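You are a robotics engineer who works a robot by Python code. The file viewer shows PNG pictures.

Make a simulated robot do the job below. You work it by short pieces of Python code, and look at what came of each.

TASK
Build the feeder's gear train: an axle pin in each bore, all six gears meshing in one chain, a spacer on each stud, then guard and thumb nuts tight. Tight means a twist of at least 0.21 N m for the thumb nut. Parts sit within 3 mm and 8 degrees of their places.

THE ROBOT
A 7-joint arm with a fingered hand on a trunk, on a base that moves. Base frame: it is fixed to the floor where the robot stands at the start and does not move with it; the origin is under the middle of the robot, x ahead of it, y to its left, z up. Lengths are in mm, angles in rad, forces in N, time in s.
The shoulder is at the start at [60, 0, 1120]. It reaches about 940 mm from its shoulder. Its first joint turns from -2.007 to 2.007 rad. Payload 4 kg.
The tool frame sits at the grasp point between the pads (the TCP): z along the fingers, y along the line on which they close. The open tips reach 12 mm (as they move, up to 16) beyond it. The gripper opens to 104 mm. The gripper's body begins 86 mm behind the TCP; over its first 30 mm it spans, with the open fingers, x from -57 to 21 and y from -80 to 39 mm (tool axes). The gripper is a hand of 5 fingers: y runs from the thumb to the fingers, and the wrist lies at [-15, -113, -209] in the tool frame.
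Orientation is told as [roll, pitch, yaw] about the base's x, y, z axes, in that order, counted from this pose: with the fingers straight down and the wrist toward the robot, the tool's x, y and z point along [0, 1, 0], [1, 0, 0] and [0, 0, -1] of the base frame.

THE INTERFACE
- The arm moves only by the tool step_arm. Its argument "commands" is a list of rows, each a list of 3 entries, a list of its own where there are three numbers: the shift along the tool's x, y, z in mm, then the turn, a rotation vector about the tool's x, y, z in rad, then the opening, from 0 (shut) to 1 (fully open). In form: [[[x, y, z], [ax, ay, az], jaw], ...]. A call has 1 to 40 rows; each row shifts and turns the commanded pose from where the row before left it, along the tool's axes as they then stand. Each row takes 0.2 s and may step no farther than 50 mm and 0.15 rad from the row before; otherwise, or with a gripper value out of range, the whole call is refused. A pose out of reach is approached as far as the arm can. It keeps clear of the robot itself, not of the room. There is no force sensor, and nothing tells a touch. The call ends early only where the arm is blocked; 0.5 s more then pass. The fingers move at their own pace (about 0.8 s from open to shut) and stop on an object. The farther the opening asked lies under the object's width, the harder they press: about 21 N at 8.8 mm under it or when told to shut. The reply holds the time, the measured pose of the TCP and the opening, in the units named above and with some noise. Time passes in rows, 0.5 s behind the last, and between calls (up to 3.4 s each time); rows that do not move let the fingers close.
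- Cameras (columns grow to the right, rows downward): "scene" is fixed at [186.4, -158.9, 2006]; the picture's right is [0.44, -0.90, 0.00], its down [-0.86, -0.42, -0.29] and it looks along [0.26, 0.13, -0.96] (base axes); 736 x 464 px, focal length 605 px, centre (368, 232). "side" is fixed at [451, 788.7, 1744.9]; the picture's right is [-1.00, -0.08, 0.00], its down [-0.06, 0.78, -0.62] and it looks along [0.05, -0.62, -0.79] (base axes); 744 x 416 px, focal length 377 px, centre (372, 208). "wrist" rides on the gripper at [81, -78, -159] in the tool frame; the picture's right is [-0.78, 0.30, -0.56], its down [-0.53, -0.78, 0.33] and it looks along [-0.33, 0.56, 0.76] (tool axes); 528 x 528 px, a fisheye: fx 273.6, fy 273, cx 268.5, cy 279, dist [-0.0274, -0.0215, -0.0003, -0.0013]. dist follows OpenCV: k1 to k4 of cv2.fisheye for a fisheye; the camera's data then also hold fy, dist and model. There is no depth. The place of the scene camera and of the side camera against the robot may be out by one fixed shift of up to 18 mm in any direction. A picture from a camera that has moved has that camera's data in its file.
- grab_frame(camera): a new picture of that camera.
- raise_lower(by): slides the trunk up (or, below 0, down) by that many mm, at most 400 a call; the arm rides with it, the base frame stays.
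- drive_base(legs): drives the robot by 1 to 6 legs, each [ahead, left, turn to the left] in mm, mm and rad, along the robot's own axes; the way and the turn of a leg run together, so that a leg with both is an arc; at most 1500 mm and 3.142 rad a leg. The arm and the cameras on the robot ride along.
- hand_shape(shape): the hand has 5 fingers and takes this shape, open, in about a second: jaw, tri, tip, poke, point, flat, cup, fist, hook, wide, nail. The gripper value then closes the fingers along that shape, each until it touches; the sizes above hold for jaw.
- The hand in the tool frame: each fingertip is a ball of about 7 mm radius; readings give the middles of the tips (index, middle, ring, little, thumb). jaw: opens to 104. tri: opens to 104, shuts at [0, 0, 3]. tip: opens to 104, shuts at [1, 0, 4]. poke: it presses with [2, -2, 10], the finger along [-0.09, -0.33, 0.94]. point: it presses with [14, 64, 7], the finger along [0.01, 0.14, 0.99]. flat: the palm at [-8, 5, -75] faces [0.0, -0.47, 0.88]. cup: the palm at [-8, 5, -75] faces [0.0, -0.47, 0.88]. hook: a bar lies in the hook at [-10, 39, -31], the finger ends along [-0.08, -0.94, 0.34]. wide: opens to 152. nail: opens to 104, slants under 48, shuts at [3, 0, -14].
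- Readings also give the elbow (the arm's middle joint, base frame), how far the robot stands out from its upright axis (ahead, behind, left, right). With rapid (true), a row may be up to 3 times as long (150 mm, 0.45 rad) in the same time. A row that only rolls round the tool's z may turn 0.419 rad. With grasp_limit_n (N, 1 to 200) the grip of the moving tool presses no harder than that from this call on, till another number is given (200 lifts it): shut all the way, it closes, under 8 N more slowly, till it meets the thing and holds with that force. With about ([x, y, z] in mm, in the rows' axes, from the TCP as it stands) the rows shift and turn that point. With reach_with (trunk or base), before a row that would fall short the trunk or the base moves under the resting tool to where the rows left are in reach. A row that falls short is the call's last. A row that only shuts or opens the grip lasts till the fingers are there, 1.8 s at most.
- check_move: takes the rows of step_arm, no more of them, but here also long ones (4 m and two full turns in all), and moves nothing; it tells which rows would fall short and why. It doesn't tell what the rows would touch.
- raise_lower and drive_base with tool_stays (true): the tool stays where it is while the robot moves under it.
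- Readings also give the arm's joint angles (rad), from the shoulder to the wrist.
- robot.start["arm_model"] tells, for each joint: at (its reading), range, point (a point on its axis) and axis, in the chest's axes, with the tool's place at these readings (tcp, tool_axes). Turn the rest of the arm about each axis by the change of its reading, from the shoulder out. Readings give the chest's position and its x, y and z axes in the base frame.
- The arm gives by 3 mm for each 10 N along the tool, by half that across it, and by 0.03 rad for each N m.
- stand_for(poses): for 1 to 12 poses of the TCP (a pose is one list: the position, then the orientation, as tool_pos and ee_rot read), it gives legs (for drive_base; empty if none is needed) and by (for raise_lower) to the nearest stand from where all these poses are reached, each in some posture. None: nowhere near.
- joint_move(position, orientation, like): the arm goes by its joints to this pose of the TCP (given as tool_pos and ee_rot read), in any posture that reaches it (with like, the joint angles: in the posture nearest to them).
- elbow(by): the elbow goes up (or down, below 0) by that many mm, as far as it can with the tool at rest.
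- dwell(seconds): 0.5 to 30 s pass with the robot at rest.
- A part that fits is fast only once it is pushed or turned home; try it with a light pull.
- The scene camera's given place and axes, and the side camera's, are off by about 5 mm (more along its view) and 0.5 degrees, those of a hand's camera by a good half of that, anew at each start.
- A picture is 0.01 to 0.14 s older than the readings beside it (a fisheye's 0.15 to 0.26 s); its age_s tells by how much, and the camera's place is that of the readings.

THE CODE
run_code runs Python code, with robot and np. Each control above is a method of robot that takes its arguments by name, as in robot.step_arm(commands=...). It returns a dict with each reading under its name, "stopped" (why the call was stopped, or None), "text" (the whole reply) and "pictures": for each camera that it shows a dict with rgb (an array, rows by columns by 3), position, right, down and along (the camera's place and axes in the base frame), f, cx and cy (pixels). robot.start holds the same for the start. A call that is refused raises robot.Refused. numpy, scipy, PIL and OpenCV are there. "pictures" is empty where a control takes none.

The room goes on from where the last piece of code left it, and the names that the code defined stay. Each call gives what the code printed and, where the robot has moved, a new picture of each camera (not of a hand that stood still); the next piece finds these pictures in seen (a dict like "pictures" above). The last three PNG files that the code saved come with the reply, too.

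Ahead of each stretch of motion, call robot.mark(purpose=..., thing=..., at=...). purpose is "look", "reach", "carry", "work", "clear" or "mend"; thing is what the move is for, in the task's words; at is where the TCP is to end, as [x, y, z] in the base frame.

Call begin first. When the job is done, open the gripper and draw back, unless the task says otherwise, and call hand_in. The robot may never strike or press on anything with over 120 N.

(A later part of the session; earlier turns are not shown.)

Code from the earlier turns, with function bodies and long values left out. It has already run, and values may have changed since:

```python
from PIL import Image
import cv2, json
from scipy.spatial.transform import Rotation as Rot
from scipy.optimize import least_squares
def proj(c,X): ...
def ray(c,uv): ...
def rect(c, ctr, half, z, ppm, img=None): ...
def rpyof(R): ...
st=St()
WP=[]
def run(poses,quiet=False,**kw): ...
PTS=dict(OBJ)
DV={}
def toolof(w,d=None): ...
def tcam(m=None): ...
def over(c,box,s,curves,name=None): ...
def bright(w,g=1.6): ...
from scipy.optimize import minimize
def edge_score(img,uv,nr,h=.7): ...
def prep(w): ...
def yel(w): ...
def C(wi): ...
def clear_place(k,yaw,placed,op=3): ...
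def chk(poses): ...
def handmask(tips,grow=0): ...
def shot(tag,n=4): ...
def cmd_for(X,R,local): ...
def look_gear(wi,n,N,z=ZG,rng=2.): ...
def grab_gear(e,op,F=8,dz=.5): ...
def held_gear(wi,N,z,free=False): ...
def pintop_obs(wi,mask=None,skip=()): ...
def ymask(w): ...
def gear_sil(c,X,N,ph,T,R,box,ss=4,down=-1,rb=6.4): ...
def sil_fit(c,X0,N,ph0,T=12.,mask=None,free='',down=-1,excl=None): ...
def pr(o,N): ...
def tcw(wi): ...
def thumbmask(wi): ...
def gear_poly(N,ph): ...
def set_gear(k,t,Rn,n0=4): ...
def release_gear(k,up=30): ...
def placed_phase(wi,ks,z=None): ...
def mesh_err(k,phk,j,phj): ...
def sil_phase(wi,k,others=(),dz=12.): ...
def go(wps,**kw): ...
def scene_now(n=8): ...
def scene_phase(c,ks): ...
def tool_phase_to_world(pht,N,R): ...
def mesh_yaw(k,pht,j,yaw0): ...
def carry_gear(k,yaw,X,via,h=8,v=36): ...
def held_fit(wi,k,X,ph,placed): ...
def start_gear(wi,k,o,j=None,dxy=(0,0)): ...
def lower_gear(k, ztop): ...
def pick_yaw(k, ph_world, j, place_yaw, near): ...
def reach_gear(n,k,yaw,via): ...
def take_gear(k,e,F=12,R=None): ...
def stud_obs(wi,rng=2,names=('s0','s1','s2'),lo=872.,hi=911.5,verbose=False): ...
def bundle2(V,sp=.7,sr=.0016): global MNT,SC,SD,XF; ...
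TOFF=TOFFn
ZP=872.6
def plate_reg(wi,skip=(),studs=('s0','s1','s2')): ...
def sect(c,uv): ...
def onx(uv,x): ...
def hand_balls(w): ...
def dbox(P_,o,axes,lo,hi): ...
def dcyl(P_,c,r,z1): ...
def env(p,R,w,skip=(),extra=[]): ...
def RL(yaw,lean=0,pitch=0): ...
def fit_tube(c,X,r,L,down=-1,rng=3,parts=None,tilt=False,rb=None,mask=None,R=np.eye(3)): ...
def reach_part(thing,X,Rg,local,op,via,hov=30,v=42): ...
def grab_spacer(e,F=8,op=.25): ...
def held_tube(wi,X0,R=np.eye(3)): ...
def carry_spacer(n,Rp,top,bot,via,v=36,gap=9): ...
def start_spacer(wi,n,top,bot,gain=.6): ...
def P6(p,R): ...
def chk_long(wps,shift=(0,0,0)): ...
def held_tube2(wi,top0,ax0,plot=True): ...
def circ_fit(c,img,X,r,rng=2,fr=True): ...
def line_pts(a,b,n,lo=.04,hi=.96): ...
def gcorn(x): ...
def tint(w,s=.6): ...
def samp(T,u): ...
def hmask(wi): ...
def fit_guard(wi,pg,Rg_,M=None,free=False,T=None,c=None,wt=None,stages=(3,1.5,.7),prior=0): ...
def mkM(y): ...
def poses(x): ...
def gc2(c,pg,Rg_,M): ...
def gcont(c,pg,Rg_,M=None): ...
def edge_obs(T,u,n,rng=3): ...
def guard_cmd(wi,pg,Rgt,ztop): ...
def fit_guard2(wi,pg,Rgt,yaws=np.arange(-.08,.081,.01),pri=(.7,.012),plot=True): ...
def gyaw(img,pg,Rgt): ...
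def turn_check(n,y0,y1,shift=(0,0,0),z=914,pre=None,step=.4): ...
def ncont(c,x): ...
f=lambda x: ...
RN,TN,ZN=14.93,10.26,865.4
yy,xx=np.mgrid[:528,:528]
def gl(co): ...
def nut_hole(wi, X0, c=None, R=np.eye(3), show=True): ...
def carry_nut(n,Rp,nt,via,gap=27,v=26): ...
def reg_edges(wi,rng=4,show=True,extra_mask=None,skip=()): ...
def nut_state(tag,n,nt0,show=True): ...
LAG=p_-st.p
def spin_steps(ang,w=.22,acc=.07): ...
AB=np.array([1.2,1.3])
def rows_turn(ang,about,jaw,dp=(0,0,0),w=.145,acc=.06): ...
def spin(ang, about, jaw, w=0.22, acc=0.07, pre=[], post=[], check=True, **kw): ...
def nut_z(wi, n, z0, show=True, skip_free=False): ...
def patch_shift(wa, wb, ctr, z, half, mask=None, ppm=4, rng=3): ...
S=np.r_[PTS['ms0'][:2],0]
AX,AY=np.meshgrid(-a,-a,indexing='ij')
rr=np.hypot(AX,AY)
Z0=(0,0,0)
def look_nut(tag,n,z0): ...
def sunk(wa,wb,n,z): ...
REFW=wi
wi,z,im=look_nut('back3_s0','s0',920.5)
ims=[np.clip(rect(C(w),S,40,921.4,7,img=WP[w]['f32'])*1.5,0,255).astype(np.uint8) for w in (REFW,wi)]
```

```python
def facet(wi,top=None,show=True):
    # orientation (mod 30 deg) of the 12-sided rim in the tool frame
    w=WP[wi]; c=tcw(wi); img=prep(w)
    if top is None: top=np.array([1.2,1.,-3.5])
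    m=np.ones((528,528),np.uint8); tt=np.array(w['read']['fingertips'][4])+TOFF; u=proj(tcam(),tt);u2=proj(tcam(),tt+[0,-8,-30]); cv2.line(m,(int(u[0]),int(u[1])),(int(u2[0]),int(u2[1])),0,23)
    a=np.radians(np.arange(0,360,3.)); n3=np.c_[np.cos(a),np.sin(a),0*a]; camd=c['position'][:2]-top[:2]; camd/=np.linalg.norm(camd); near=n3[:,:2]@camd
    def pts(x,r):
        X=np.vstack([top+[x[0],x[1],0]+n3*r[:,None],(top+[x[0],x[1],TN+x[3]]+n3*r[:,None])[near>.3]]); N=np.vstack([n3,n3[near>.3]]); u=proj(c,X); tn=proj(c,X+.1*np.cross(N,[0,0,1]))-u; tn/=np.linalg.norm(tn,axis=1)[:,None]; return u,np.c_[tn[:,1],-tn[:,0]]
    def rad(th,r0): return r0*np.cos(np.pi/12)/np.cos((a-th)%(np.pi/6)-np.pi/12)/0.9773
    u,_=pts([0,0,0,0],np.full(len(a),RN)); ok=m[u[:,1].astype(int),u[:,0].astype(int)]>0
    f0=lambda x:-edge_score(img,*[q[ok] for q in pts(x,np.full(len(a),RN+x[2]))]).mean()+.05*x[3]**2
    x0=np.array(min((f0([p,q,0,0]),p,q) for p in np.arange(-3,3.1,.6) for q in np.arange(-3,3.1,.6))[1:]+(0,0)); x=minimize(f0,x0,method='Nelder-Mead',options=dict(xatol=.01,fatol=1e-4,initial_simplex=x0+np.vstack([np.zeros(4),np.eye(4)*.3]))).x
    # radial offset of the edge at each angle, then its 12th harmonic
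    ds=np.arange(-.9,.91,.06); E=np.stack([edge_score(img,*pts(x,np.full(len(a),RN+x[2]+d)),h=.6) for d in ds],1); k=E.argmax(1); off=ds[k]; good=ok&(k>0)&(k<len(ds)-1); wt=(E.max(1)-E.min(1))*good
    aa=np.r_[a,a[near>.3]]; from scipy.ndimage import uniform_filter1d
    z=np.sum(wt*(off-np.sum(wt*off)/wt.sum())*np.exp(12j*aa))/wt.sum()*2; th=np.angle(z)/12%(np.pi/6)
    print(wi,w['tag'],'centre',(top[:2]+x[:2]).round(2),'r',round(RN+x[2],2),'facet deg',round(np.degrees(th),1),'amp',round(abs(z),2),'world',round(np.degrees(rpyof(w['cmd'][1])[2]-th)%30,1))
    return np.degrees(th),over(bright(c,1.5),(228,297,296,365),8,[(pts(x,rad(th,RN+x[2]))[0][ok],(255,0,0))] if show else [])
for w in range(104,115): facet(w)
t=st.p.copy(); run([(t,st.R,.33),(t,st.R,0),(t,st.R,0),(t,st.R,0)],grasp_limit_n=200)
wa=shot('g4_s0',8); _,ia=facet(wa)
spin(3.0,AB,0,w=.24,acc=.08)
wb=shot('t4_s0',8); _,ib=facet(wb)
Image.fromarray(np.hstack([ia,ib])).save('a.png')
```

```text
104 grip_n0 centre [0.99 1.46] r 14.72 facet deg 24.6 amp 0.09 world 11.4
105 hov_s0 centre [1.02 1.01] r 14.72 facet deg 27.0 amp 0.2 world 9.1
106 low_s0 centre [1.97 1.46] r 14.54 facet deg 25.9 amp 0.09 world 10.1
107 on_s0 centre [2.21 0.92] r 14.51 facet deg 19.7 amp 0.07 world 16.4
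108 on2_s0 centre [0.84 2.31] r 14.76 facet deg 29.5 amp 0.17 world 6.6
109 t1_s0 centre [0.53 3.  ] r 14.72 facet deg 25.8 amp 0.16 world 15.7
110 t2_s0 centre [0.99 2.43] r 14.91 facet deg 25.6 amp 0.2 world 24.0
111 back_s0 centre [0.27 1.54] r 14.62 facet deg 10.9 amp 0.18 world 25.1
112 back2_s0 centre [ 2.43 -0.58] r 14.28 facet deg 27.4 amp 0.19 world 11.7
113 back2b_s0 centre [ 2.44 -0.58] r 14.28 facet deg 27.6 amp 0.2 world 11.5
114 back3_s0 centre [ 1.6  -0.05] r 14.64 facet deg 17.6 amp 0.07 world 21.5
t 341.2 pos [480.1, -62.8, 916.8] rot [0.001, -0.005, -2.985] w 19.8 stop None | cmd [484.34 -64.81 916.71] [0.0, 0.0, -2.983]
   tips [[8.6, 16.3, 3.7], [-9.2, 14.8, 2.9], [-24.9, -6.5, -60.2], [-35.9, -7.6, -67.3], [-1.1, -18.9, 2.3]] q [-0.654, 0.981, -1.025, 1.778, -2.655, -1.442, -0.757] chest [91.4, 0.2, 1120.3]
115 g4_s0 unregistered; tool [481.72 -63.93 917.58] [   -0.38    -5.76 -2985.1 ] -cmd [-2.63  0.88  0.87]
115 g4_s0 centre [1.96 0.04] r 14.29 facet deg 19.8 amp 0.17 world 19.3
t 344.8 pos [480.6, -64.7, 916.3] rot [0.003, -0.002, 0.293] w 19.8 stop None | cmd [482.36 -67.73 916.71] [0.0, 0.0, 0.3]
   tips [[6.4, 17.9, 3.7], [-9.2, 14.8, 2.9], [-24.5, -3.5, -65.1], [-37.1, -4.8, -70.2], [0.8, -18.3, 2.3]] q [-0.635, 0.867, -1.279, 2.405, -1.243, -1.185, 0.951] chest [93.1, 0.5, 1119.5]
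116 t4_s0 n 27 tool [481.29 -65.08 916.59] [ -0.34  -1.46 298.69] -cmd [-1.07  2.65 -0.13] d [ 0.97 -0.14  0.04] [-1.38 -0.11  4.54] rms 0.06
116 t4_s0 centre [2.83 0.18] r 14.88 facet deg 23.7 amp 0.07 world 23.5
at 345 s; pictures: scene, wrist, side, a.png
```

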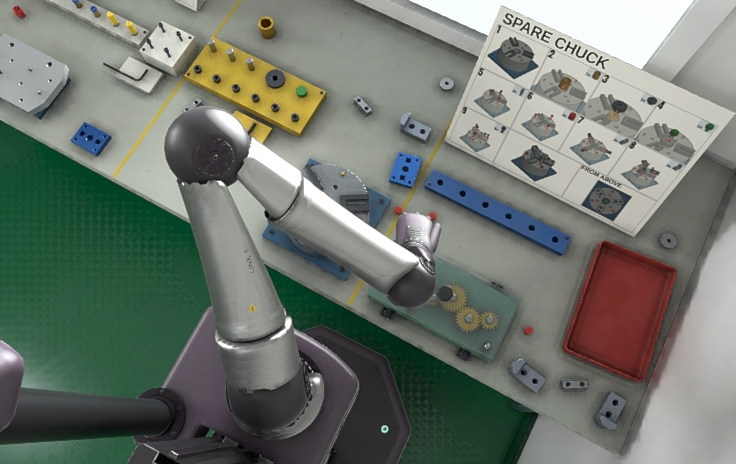

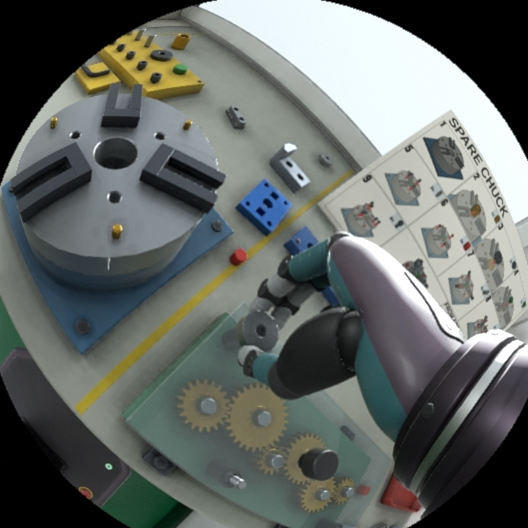

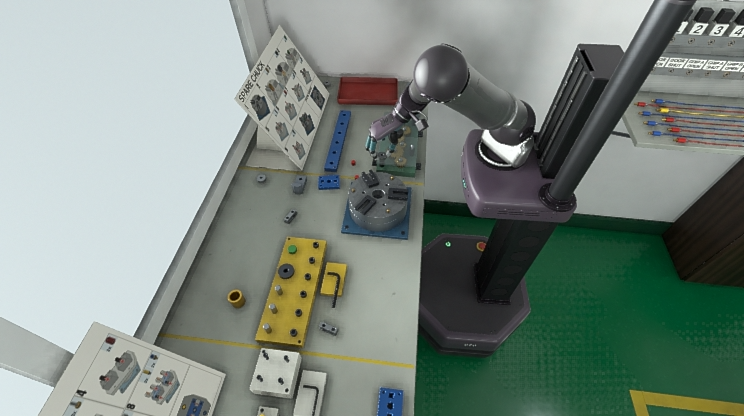

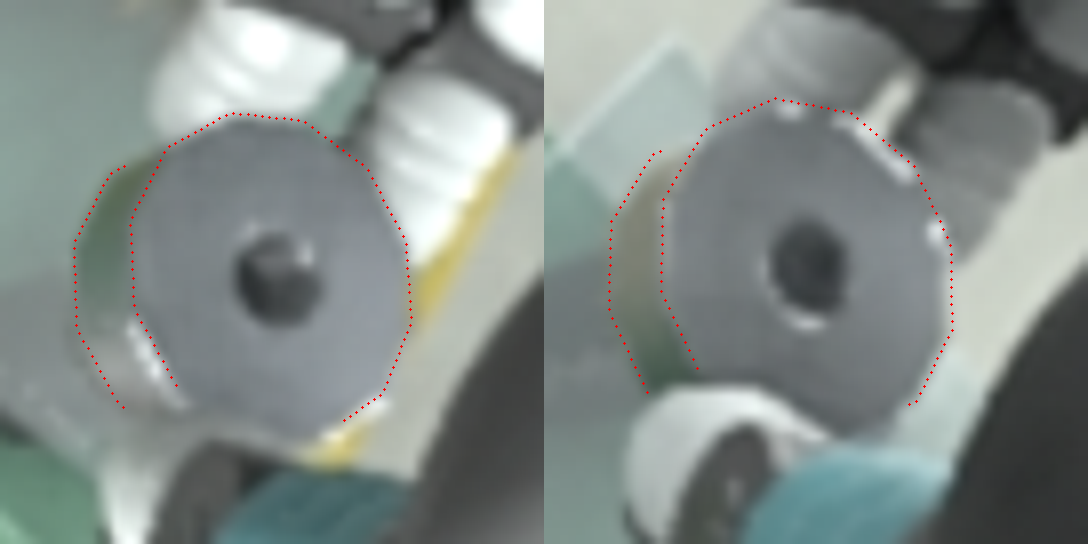

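```python
spin(3.2,AB,0,w=.2,acc=.07)
wc=shot('t5_s0',8); _,ic=facet(wc)
p_,R_=toolof(WP[wc],DV[wc]); DV[wc][:3]+=.6*(st.p+LAG-p_)*[1,1,0]; reg_edges(wc,2.4,show=False,skip=('s0',)); z,im=nut_z(wc,'s0',919); sunk(114,wc,'s0',919.6)
raw=[over(bright(tcw(w),1.5),(215,270,325,380),5,[]) for w in (wa,wb,wc)]
Image.fromarray(np.hstack([ia,ib,ic])).save('a.png'); Image.fromarray(np.hstack(raw)).save('b.png')
```

```text
t 348.9 pos [480.4, -61.6, 916.8] rot [0.003, -0.007, -2.901] w 19.3 stop None | cmd [484.22 -64.72 916.71] [0.0, 0.0, -2.9]
   tips [[9.9, 16.2, 3.8], [-8.8, 15.5, 3.5], [-24.5, -3.5, -65.1], [-37.1, -4.8, -70.2], [-0.9, -18.9, 2.1]] q [-0.463, 0.782, -0.679, 1.792, 0.202, 1.326, 2.588] chest [92.6, 0.7, 1119.4]
117 t5_s0 unregistered; tool [480.22 -61.24 917.63] [   -1.5     -3.88 -2903.08] -cmd [-4.01  3.48  0.91]
117 t5_s0 centre [ 3.09 -0.41] r 14.3 facet deg 19.6 amp 0.19 world 24.3
117 t5_s0 pts 233 score 5.14 tool [480.12 -60.79 917.26] [   -0.89    -4.47 -2899.29] -cmd [-4.1   3.93  0.55] read [480.4, -61.6, 916.8]
117 t5_s0 yaw -2.9 nut top [919.37  -0.34] spacer foot [-1.63 -0.28] in tool [ 2.02  0.01 -2.11]
sunk 114 117 1.48 mm 0.97 0.95
at 349 s; pictures: scene, wrist, side, a.png, b.png
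```

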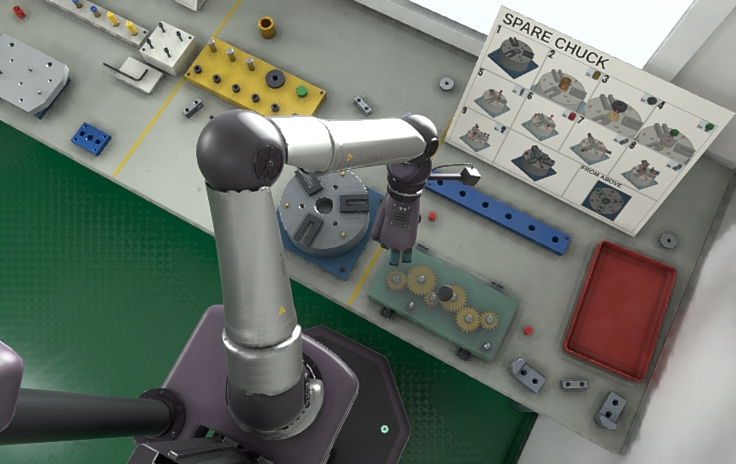

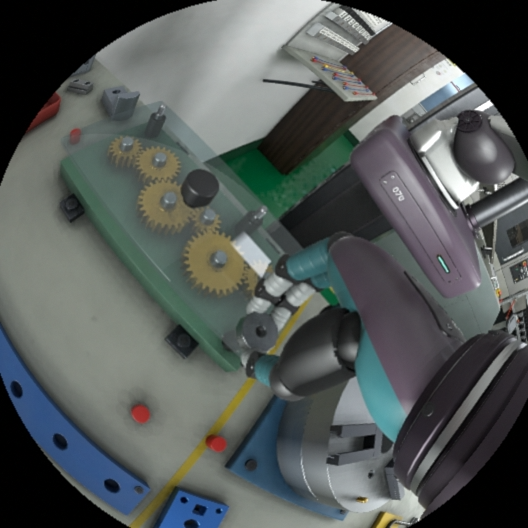

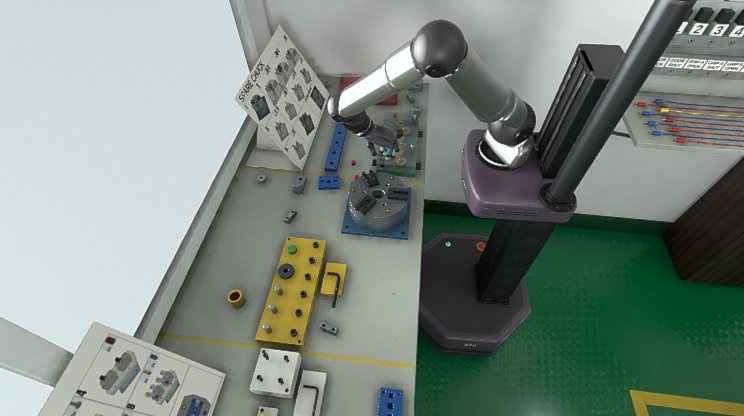

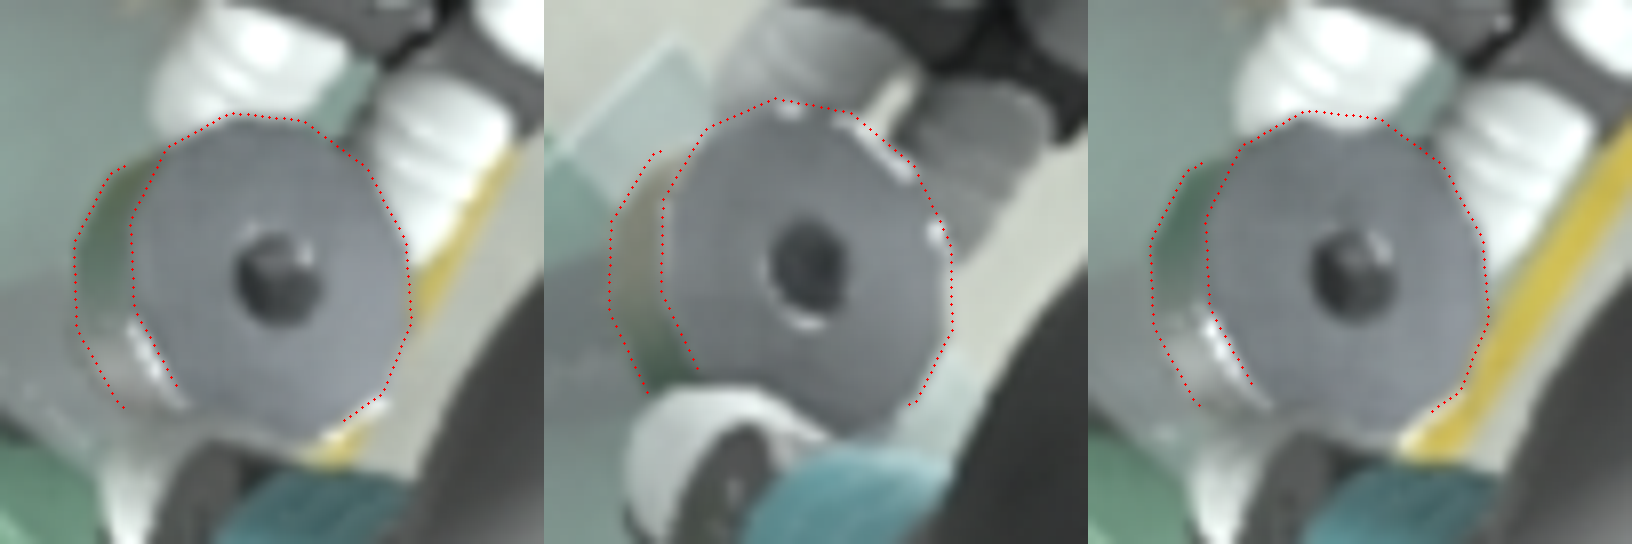

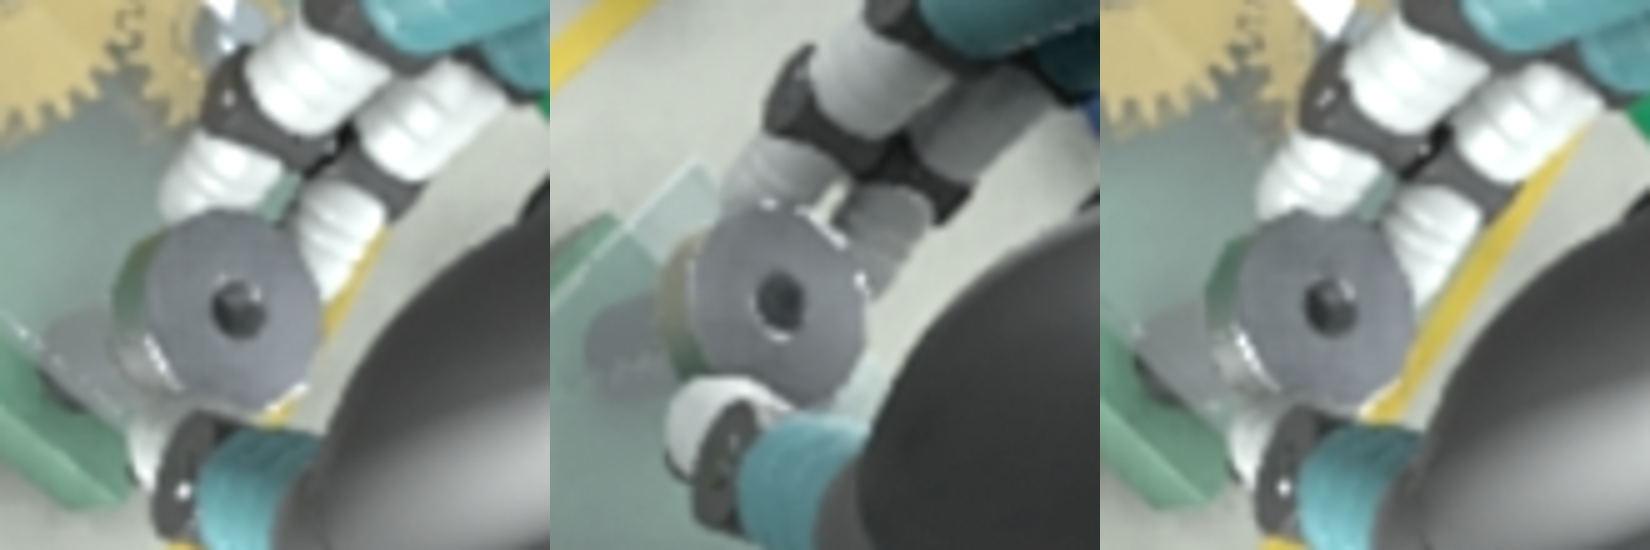

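```python
spin(-6.2,AB,.42,w=.38,acc=.1,pre=[(Z0,.42),(Z0,.42)],post=[((0,0,-1.),.42),(Z0,.3),(Z0,0),(Z0,0)])
wa=shot('g5_s0',8); _,ia=facet(wa)
spin(3.0,AB,0,w=.2,acc=.07)
wb=shot('t6_s0',8); _,ib=facet(wb)
raw=[over(bright(tcw(w),1.5),(215,270,325,380),5,[]) for w in (116,wa,wb)]
Image.fromarray(np.hstack([ia,ib])).save('a.png'); Image.fromarray(np.hstack(raw)).save('b.png')
```

```text
t 356.8 pos [480.9, -62.8, 916.2] rot [0.001, -0.003, -2.988] w 21.8 stop None | cmd [484.34 -64.81 915.71] [0.0, 0.0, -2.983]
   tips [[8.9, 18.0, 4.4], [-9.1, 15.6, 3.5], [-24.4, -6.6, -58.6], [-36.2, -7.5, -64.4], [0.1, -19.4, 1.4]] q [-0.67, 1.009, -1.054, 1.775, -2.625, -1.457, -0.78] chest [92.8, 0.8, 1120.0]
118 g5_s0 unregistered; tool [482.06 -61.57 915.87] [   -0.81    -3.88 -2988.87] -cmd [-2.29  3.23  0.15]
118 g5_s0 centre [2.57 0.5 ] r 14.23 facet deg 16.2 amp 0.07 world 22.8
t 360.7 pos [478.9, -66.0, 915.8] rot [0.002, -0.002, 0.301] w 18.7 stop None | cmd [482.36 -67.73 915.71] [0.0, 0.0, 0.3]
   tips [[9.2, 17.5, 4.5], [-9.7, 16.2, 4.1], [-24.7, -3.9, -65.4], [-36.7, -4.9, -71.0], [-0.6, -18.2, 2.1]] q [-0.635, 0.904, -1.29, 2.405, -1.23, -1.223, 0.949] chest [91.7, 0.2, 1119.3]
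119 t6_s0 unregistered; tool [480.55 -67.58 916.28] [  0.39  -4.03 300.06] -cmd [-1.81  0.15  0.57]
119 t6_s0 centre [3.13 0.81] r 14.46 facet deg 16.6 amp 0.11 world 0.6
at 361 s; pictures: scene, wrist, side, a.png, b.png
```

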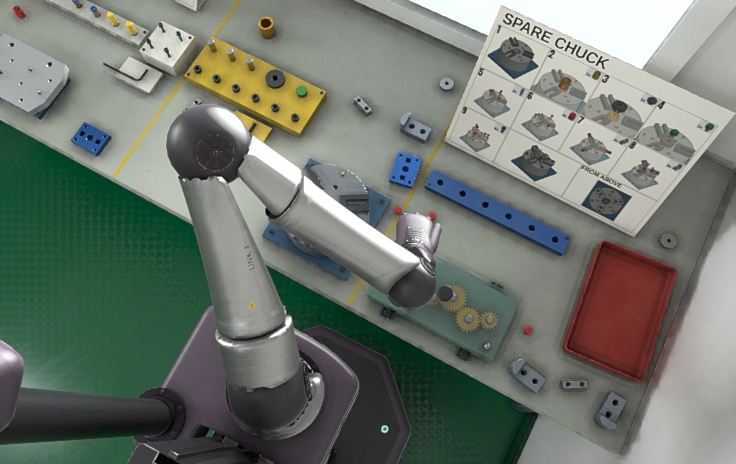

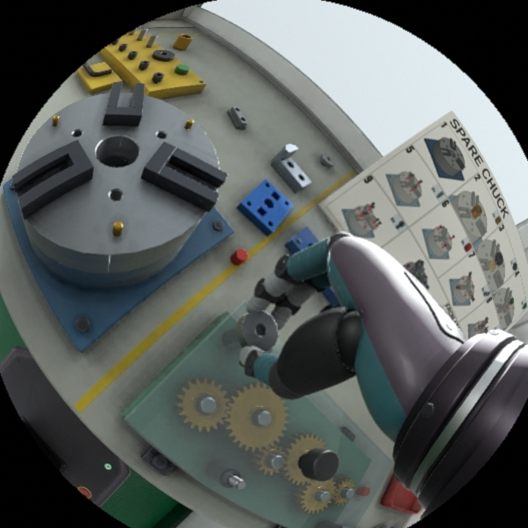

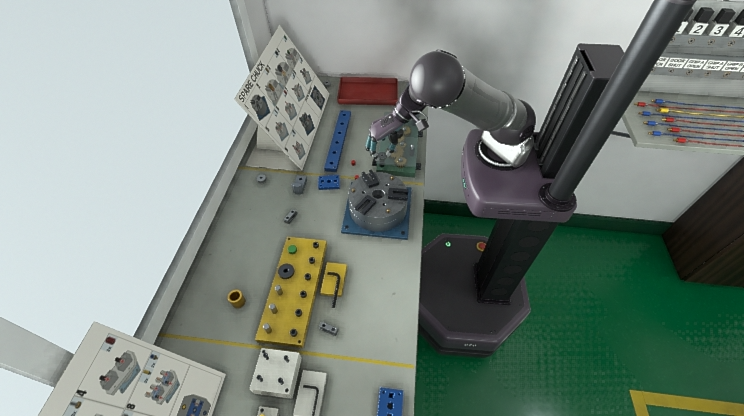

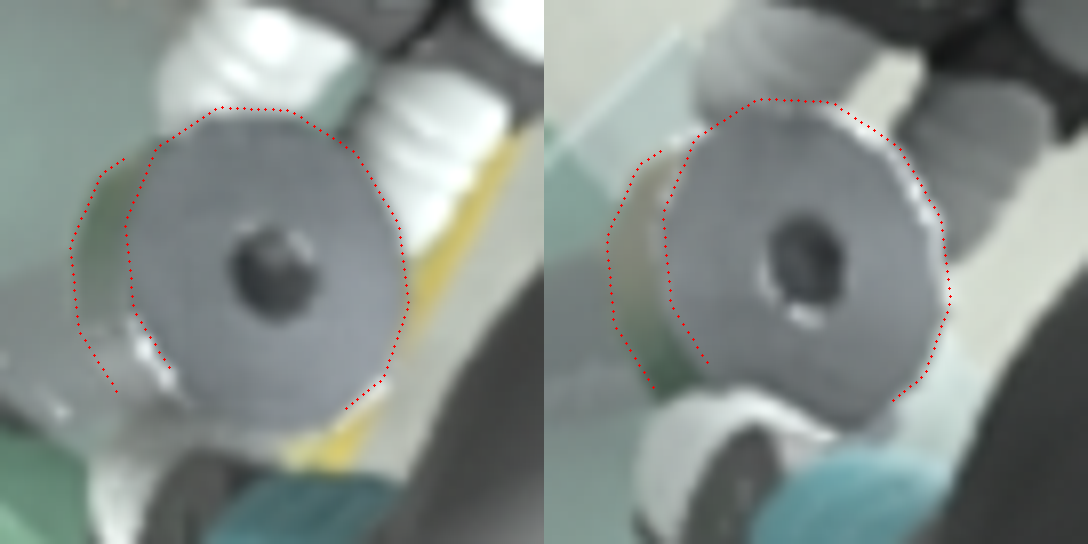

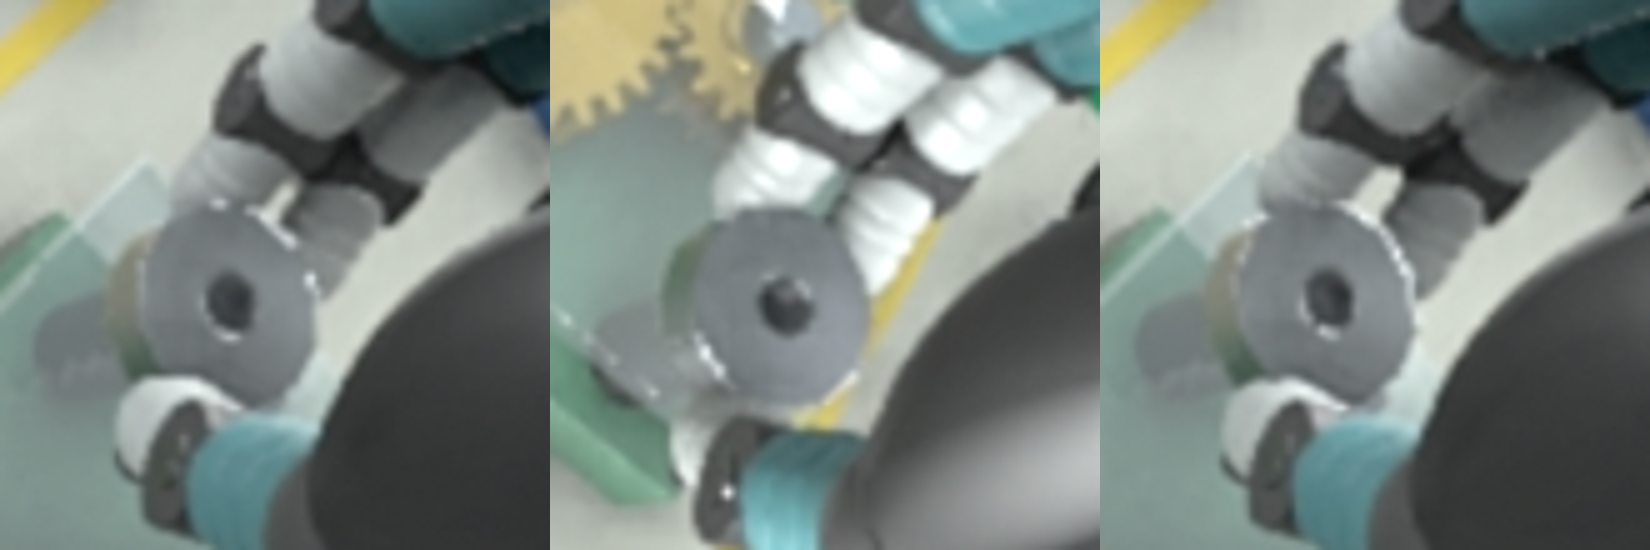

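```python
spin(3.2,AB,0,w=.2,acc=.07)
wc=shot('t7_s0',8); _,ic=facet(wc)
p_,R_=toolof(WP[wc],DV[wc]); DV[wc][:3]+=.6*(st.p+LAG-p_)*[1,1,0]; reg_edges(wc,2.4,show=False,skip=('s0',)); z,im=nut_z(wc,'s0',918.5); sunk(117,wc,'s0',918.5)
raw=[over(bright(tcw(w),1.5),(215,270,325,380),5,[]) for w in (117,wa,wc)]
Image.fromarray(np.hstack([ia,ib,ic])).save('a.png'); Image.fromarray(np.hstack(raw)).save('b.png')
```

```text
t 364.9 pos [474.0, -58.7, 915.3] rot [-0.002, -0.01, -2.907] w 9.3 stop None | cmd [484.22 -64.72 915.71] [0.0, 0.0, -2.9]
   tips [[8.9, 14.3, 3.4], [-10.0, 6.0, 1.3], [-24.7, -3.9, -65.4], [-36.7, -4.9, -71.0], [-9.7, -1.6, -2.8]] q [-0.433, 0.764, -0.63, 1.799, 0.176, 1.323, 2.618] chest [88.7, 2.1, 1119.1]
120 t7_s0 unregistered; tool [475.32 -59.31 914.99] [   -2.13   -10.38 -2910.07] -cmd [-8.91  5.41 -0.72]
120 t7_s0 centre [2.06 0.94] r 15.52 facet deg 10.9 amp 0.07 world 2.9
120 t7_s0 pts 237 score 5.2 tool [475.4  -57.78 915.89] [   -3.07    -8.99 -2905.65] -cmd [-8.83  6.94  0.18] read [474.0, -58.7, 915.3]
120 t7_s0 yaw -2.91 nut top [918.56  -0.13] spacer foot [2.16 0.61] in tool [ 6.2  -3.73 -2.72]
sunk 117 120 1.59 mm 0.51 0.9
at 365 s; pictures: scene, wrist, side, a.png, b.png
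```

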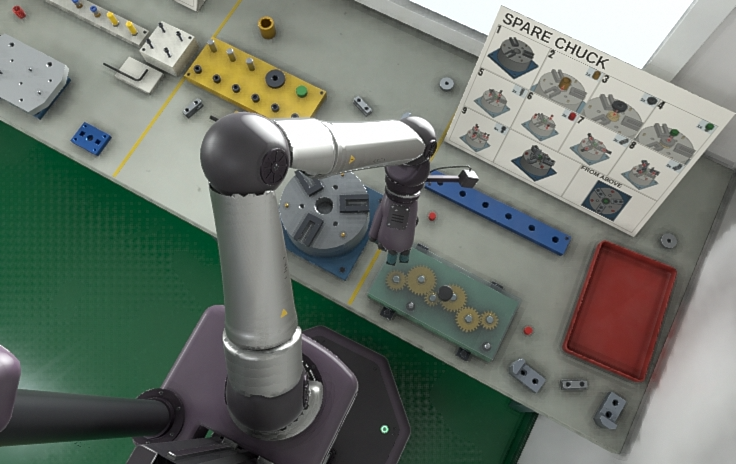

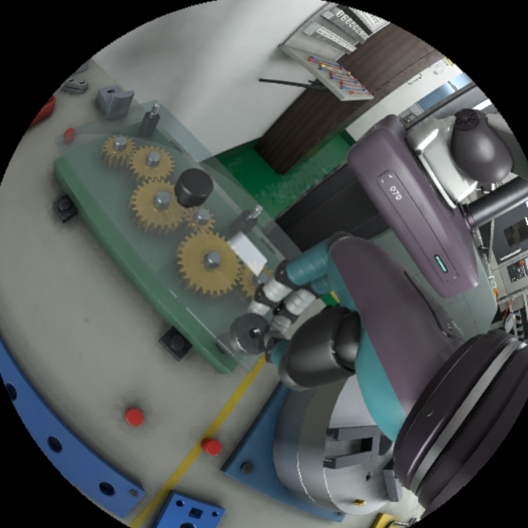

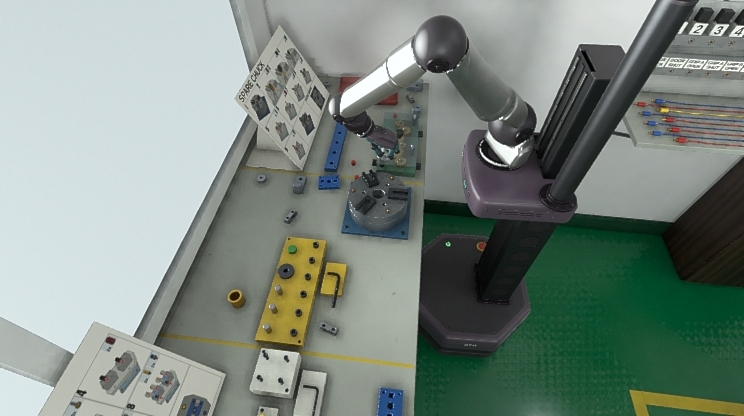

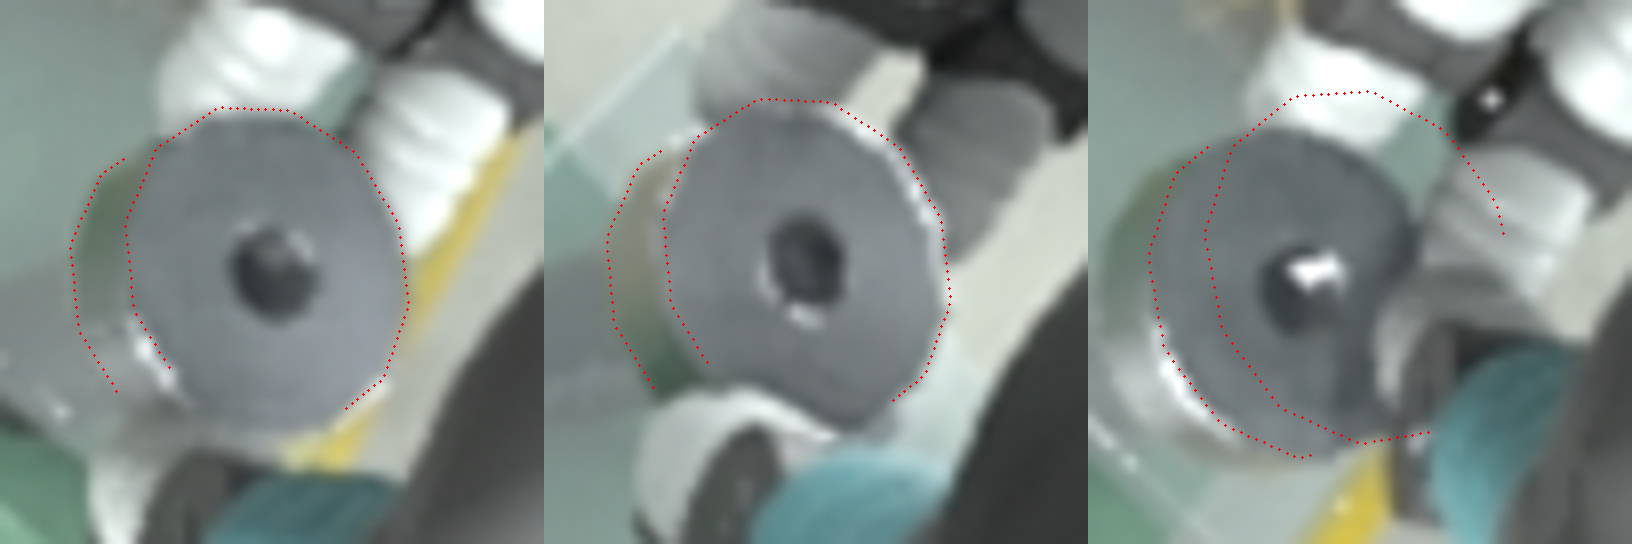

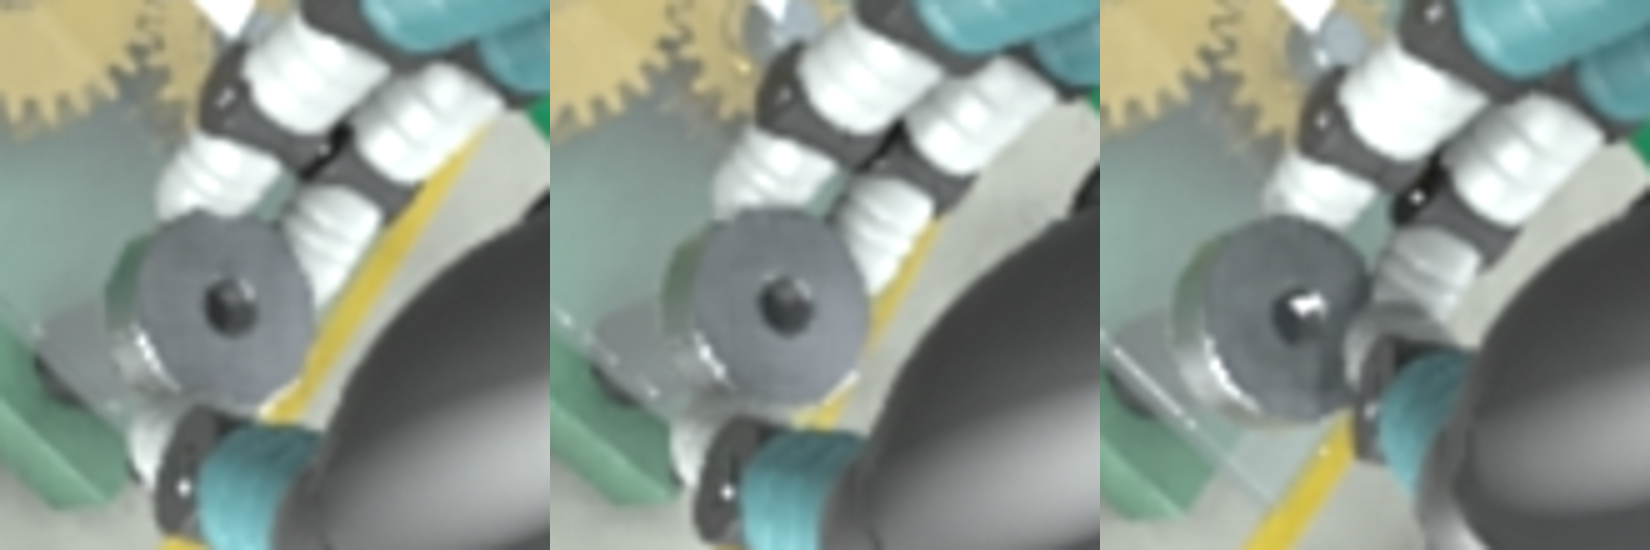

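```python
robot.mark(purpose='work',thing='thumb nut',at=[480.4,-63.,916.])
t=st.p+st.R@np.array([3.0,-1.,0])
run([(st.p.copy(),st.R,.3),(st.p.copy(),st.R,.42),((st.p+t)/2,st.R,.42),(t,st.R,.42)])
wi=shot('open_s0',8); p_,R_=toolof(WP[wi],DV[wi]); DV[wi][:3]+=.6*(st.p+[-3.5,3.5,0]-p_)*[1,1,0]; reg_edges(wi,2.4,show=False,skip=('s0',)); z,im=nut_z(wi,'s0',918.5); sunk(114,wi,'s0',919)
_,ic=facet(wi,top=np.array([-1,1,-2.6]))
Image.fromarray(np.hstack([im[:544,:544],ic])).save('a.png')
```

```text
t 367.2 pos [482.3, -65.3, 915.4] rot [0.001, 0.002, -2.903] w 42.8 stop None | cmd [485.91 -67.39 915.71] [0.0, 0.0, -2.9]
   tips [[9.0, 29.4, 4.1], [-8.7, 28.7, 3.6], [-24.1, -6.9, -55.7], [-37.4, -9.6, -61.8], [0.5, -30.5, 3.8]] q [-0.424, 0.768, -0.635, 1.787, 0.171, 1.318, 2.609] chest [90.5, 1.8, 1119.2]
121 open_s0 unregistered; tool [482.5  -65.54 915.8 ] [    1.74    -1.85 -2902.23] -cmd [-3.41  1.85  0.09]
121 open_s0 pts 221 score 5.07 tool [481.56 -63.36 915.52] [    3.59    -2.23 -2904.39] -cmd [-4.35  4.03 -0.2 ] read [482.3, -65.3, 915.4]
121 open_s0 yaw -2.9 nut top [919.22  -0.1 ] spacer foot [-1.82  0.08] in tool [-0.63  0.97 -3.71]
sunk 114 121 3.0 mm 0.59 0.95
121 open_s0 centre [-0.7   1.69] r 14.47 facet deg 24.6 amp 0.2 world 19.2
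at 367 s; pictures: scene, wrist, side, a.png
```

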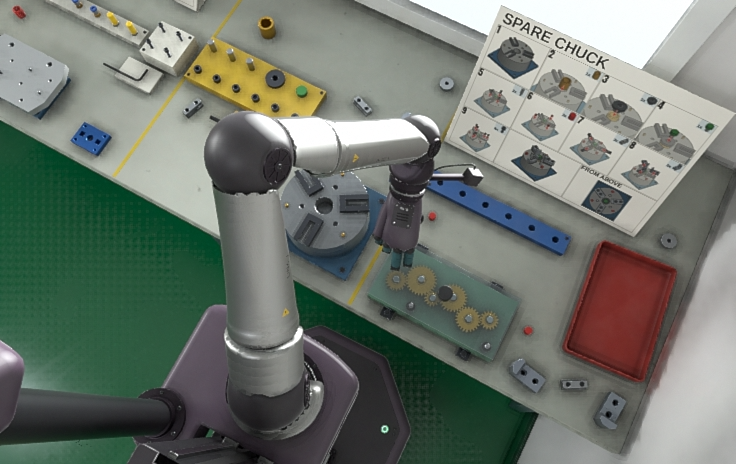

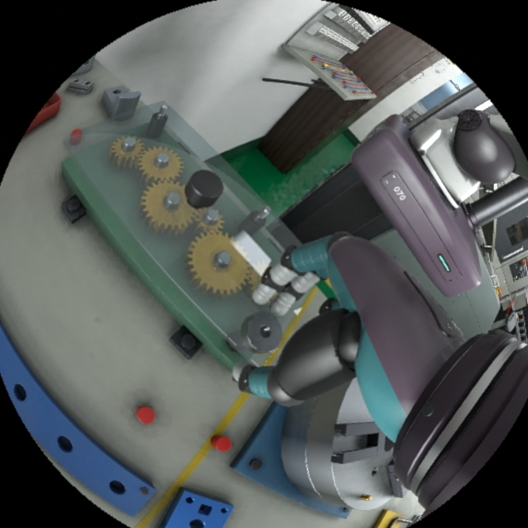

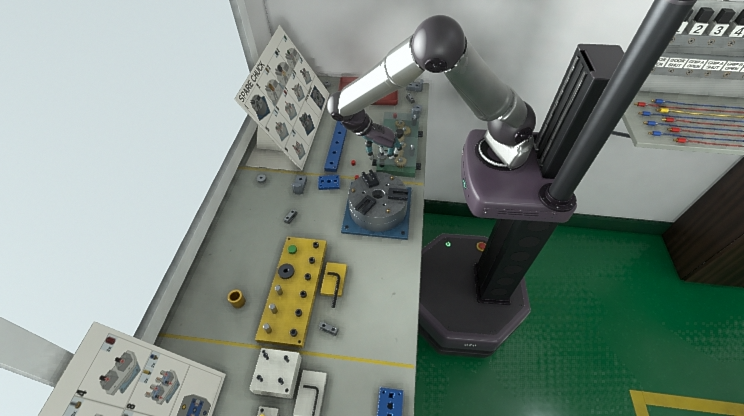

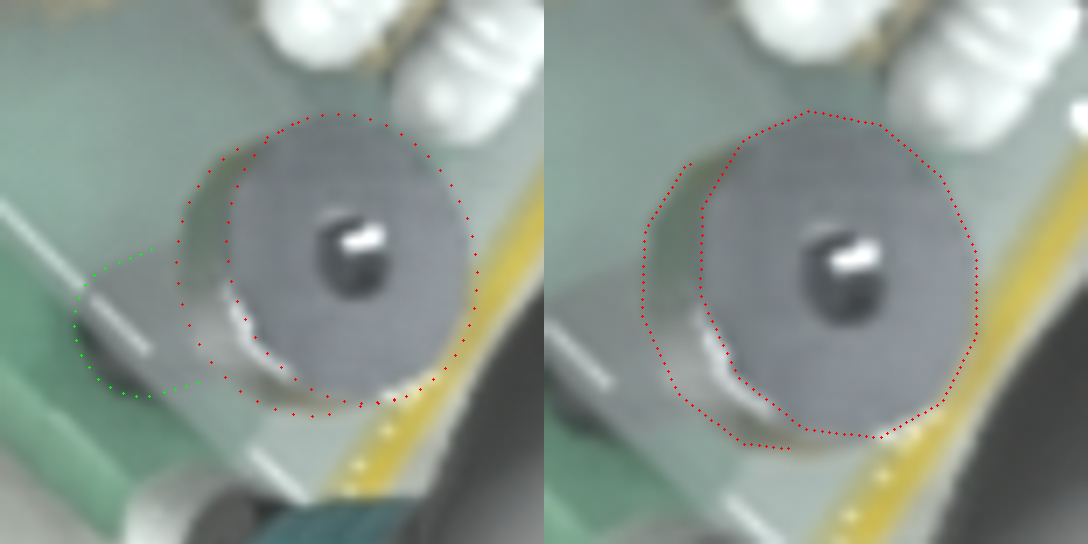

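```python
def relpose(wa,wb,show=False):
    A=WP[wa];B=WP[wb]; ca=C(wa); g=lambda w:np.clip(w['f32'].mean(2)*1.2,0,255).astype(np.uint8)
    m=(A['mask']>0)&(B['mask']>0); m=cv2.erode(m.astype(np.uint8),np.ones((15,15),np.uint8)); cv2.circle(m,(262,331),50,0,-1); m[np.hypot(xx-268,yy-279)>250]=0
    P0=cv2.goodFeaturesToTrack(g(A),400,.01,7,mask=m).reshape(-1,2)
    D=np.array([ray(ca,u+.5) for u in P0]); D=D/np.linalg.norm(D,axis=1)[:,None]; o=ca['position']; X=[];keep=[]
    for d in D:
        s=(880-o[2])/d[2] if d[2]<-.05 else -1; P_=o+s*d
        if s>0 and 365<P_[0]<497 and -305<P_[1]<-40: X.append(o+(884-o[2])/d[2]*d); keep.append(1); continue
        s=(858-o[2])/d[2] if d[2]<-.05 else -1; P_=o+s*d
        if s>0 and 335<P_[0]<930 and P_[1]>-590: X.append(P_); keep.append(np.hypot(P_[0]-483,P_[1]-106)>170); continue
        X.append(o+d*min(1800,-o[2]/d[2] if d[2]<0 else 1e9)); 
        Q_=o+d*((180-o[0])/d[0]) if d[0]<0 else np.array([0,9999,0]); keep.append(abs(Q_[1])>190)
    X=np.array(X);keep=np.array(keep,bool); X=X[keep];P0=P0[keep]
    # expected camera from the commanded change
    pa,Ra=A['cmd'];pb,Rb=B['cmd']; p_,R_=toolof(A,DV[wa]); Qc=Rb@Ra.T
    def cam(x):
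        c=dict(ca); Q_=Rot.from_rotvec(x[3:]/1000).as_matrix()@Qc; c['position']=p_+(pb-pa)+x[:3]+Q_@(ca['position']-p_)
        for k in ('right','down','along'): c[k]=Q_@ca[k]
        return c
    x=np.zeros(6)
    for it in range(2):
        G0=(proj(cam(x),X)-.5).astype(np.float32)
        P1,ok,_=cv2.calcOpticalFlowPyrLK(g(A),g(B),P0.astype(np.float32),G0.copy(),winSize=(13,13),maxLevel=1,flags=cv2.OPTFLOW_USE_INITIAL_FLOW); ok=ok.ravel()>0; ok&=m[np.clip(G0[:,1],0,527).astype(int),np.clip(G0[:,0],0,527).astype(int)]>0
        so_=least_squares(lambda x:(proj(cam(x),X[ok])-.5-P1[ok]).ravel(),x,loss='cauchy',f_scale=.15); x=so_.x
    print('rel',wa,wb,'n',ok.sum(),'med',np.median(abs(so_.fun)).round(2),'shift beyond cmd',x[:3],'rot beyond cmd (mrad)',x[3:]); return x
relpose(112,113); relpose(114,115)
w0=wi; t=st.p.copy(); run([(t,st.R,.33),(t,st.R,0),(t,st.R,0),(t,st.R,0),(t,st.R,0)],grasp_limit_n=200)
wa=shot('gt_s0',8); DV[wa]=DV[w0].copy(); _,ia=facet(wa,top=np.array([-1,1,-3.])); relpose(w0,wa)
AB2=np.array([-.6,1.]); spin(.2,AB2,0,w=.05,acc=.05,post=[(Z0,0)])
wb=shot('tw1_s0',8); _,ib=facet(wb,top=np.array([-1,1,-3.])); relpose(wa,wb)
raw=[over(bright(tcw(w),1.5),(215,270,325,380),7,[]) for w in (wa,wb)]
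Image.fromarray(np.hstack(raw)).save('b.png')
```

```text
rel 112 113 n 174 med 0.08 shift beyond cmd [-0.03  0.    0.03] rot beyond cmd (mrad) [-0.06 -0.08  0.06]
rel 114 115 n 161 med 0.1 shift beyond cmd [-0.55 -0.15 -0.56] rot beyond cmd (mrad) [0.78 4.36 6.58]
t 369.4 pos [481.5, -65.6, 915.7] rot [0.001, 0.002, -2.903] w 22.1 stop None | cmd [485.91 -67.39 915.71] [0.0, 0.0, -2.9]
   tips [[9.0, 15.1, 3.0], [-8.9, 18.6, 4.0], [-24.6, -6.1, -63.3], [-36.7, -6.6, -69.4], [0.1, -17.3, 1.7]] q [-0.424, 0.768, -0.635, 1.787, 0.171, 1.318, 2.609] chest [90.7, 1.6, 1119.2]
122 gt_s0 unregistered; tool [482.84 -66.08 915.83] [    2.06    -1.22 -2901.02] -cmd [-3.08  1.31  0.11]
122 gt_s0 centre [-2.66 -0.46] r 15.44 facet deg 0.8 amp 0.14 world 13.0
rel 121 122 n 130 med 0.09 shift beyond cmd [ 0.31 -1.46  0.31] rot beyond cmd (mrad) [-0.85 -0.23  1.6 ]
t 371.1 pos [483.0, -66.8, 916.7] rot [0.0, -0.004, -3.096] w 20.4 stop None | cmd [485.82 -67.61 915.71] [0.0, 0.0, -3.1]
   tips [[8.7, 14.9, 2.7], [-10.6, 20.2, 3.8], [-25.8, -4.1, -64.5], [-37.0, -6.5, -70.4], [-3.1, -17.1, 1.7]] q [-0.379, 0.791, -0.649, 1.754, 0.264, 1.381, 2.697] chest [91.7, 0.1, 1118.6]
123 tw1_s0 unregistered; tool [483.16 -67.41 916.89] [    0.43    -4.16 -3096.31] -cmd [-2.66  0.2   1.18]
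123 tw1_s0 centre [-3.82  0.12] r 15.55 facet deg 26.2 amp 0.17 world 6.2
rel 122 123 n 112 med 0.67 shift beyond cmd [ 0.59 -1.06  0.58] rot beyond cmd (mrad) [1.76 4.95 5.67]
at 371 s; pictures: scene, wrist, side, b.png
```

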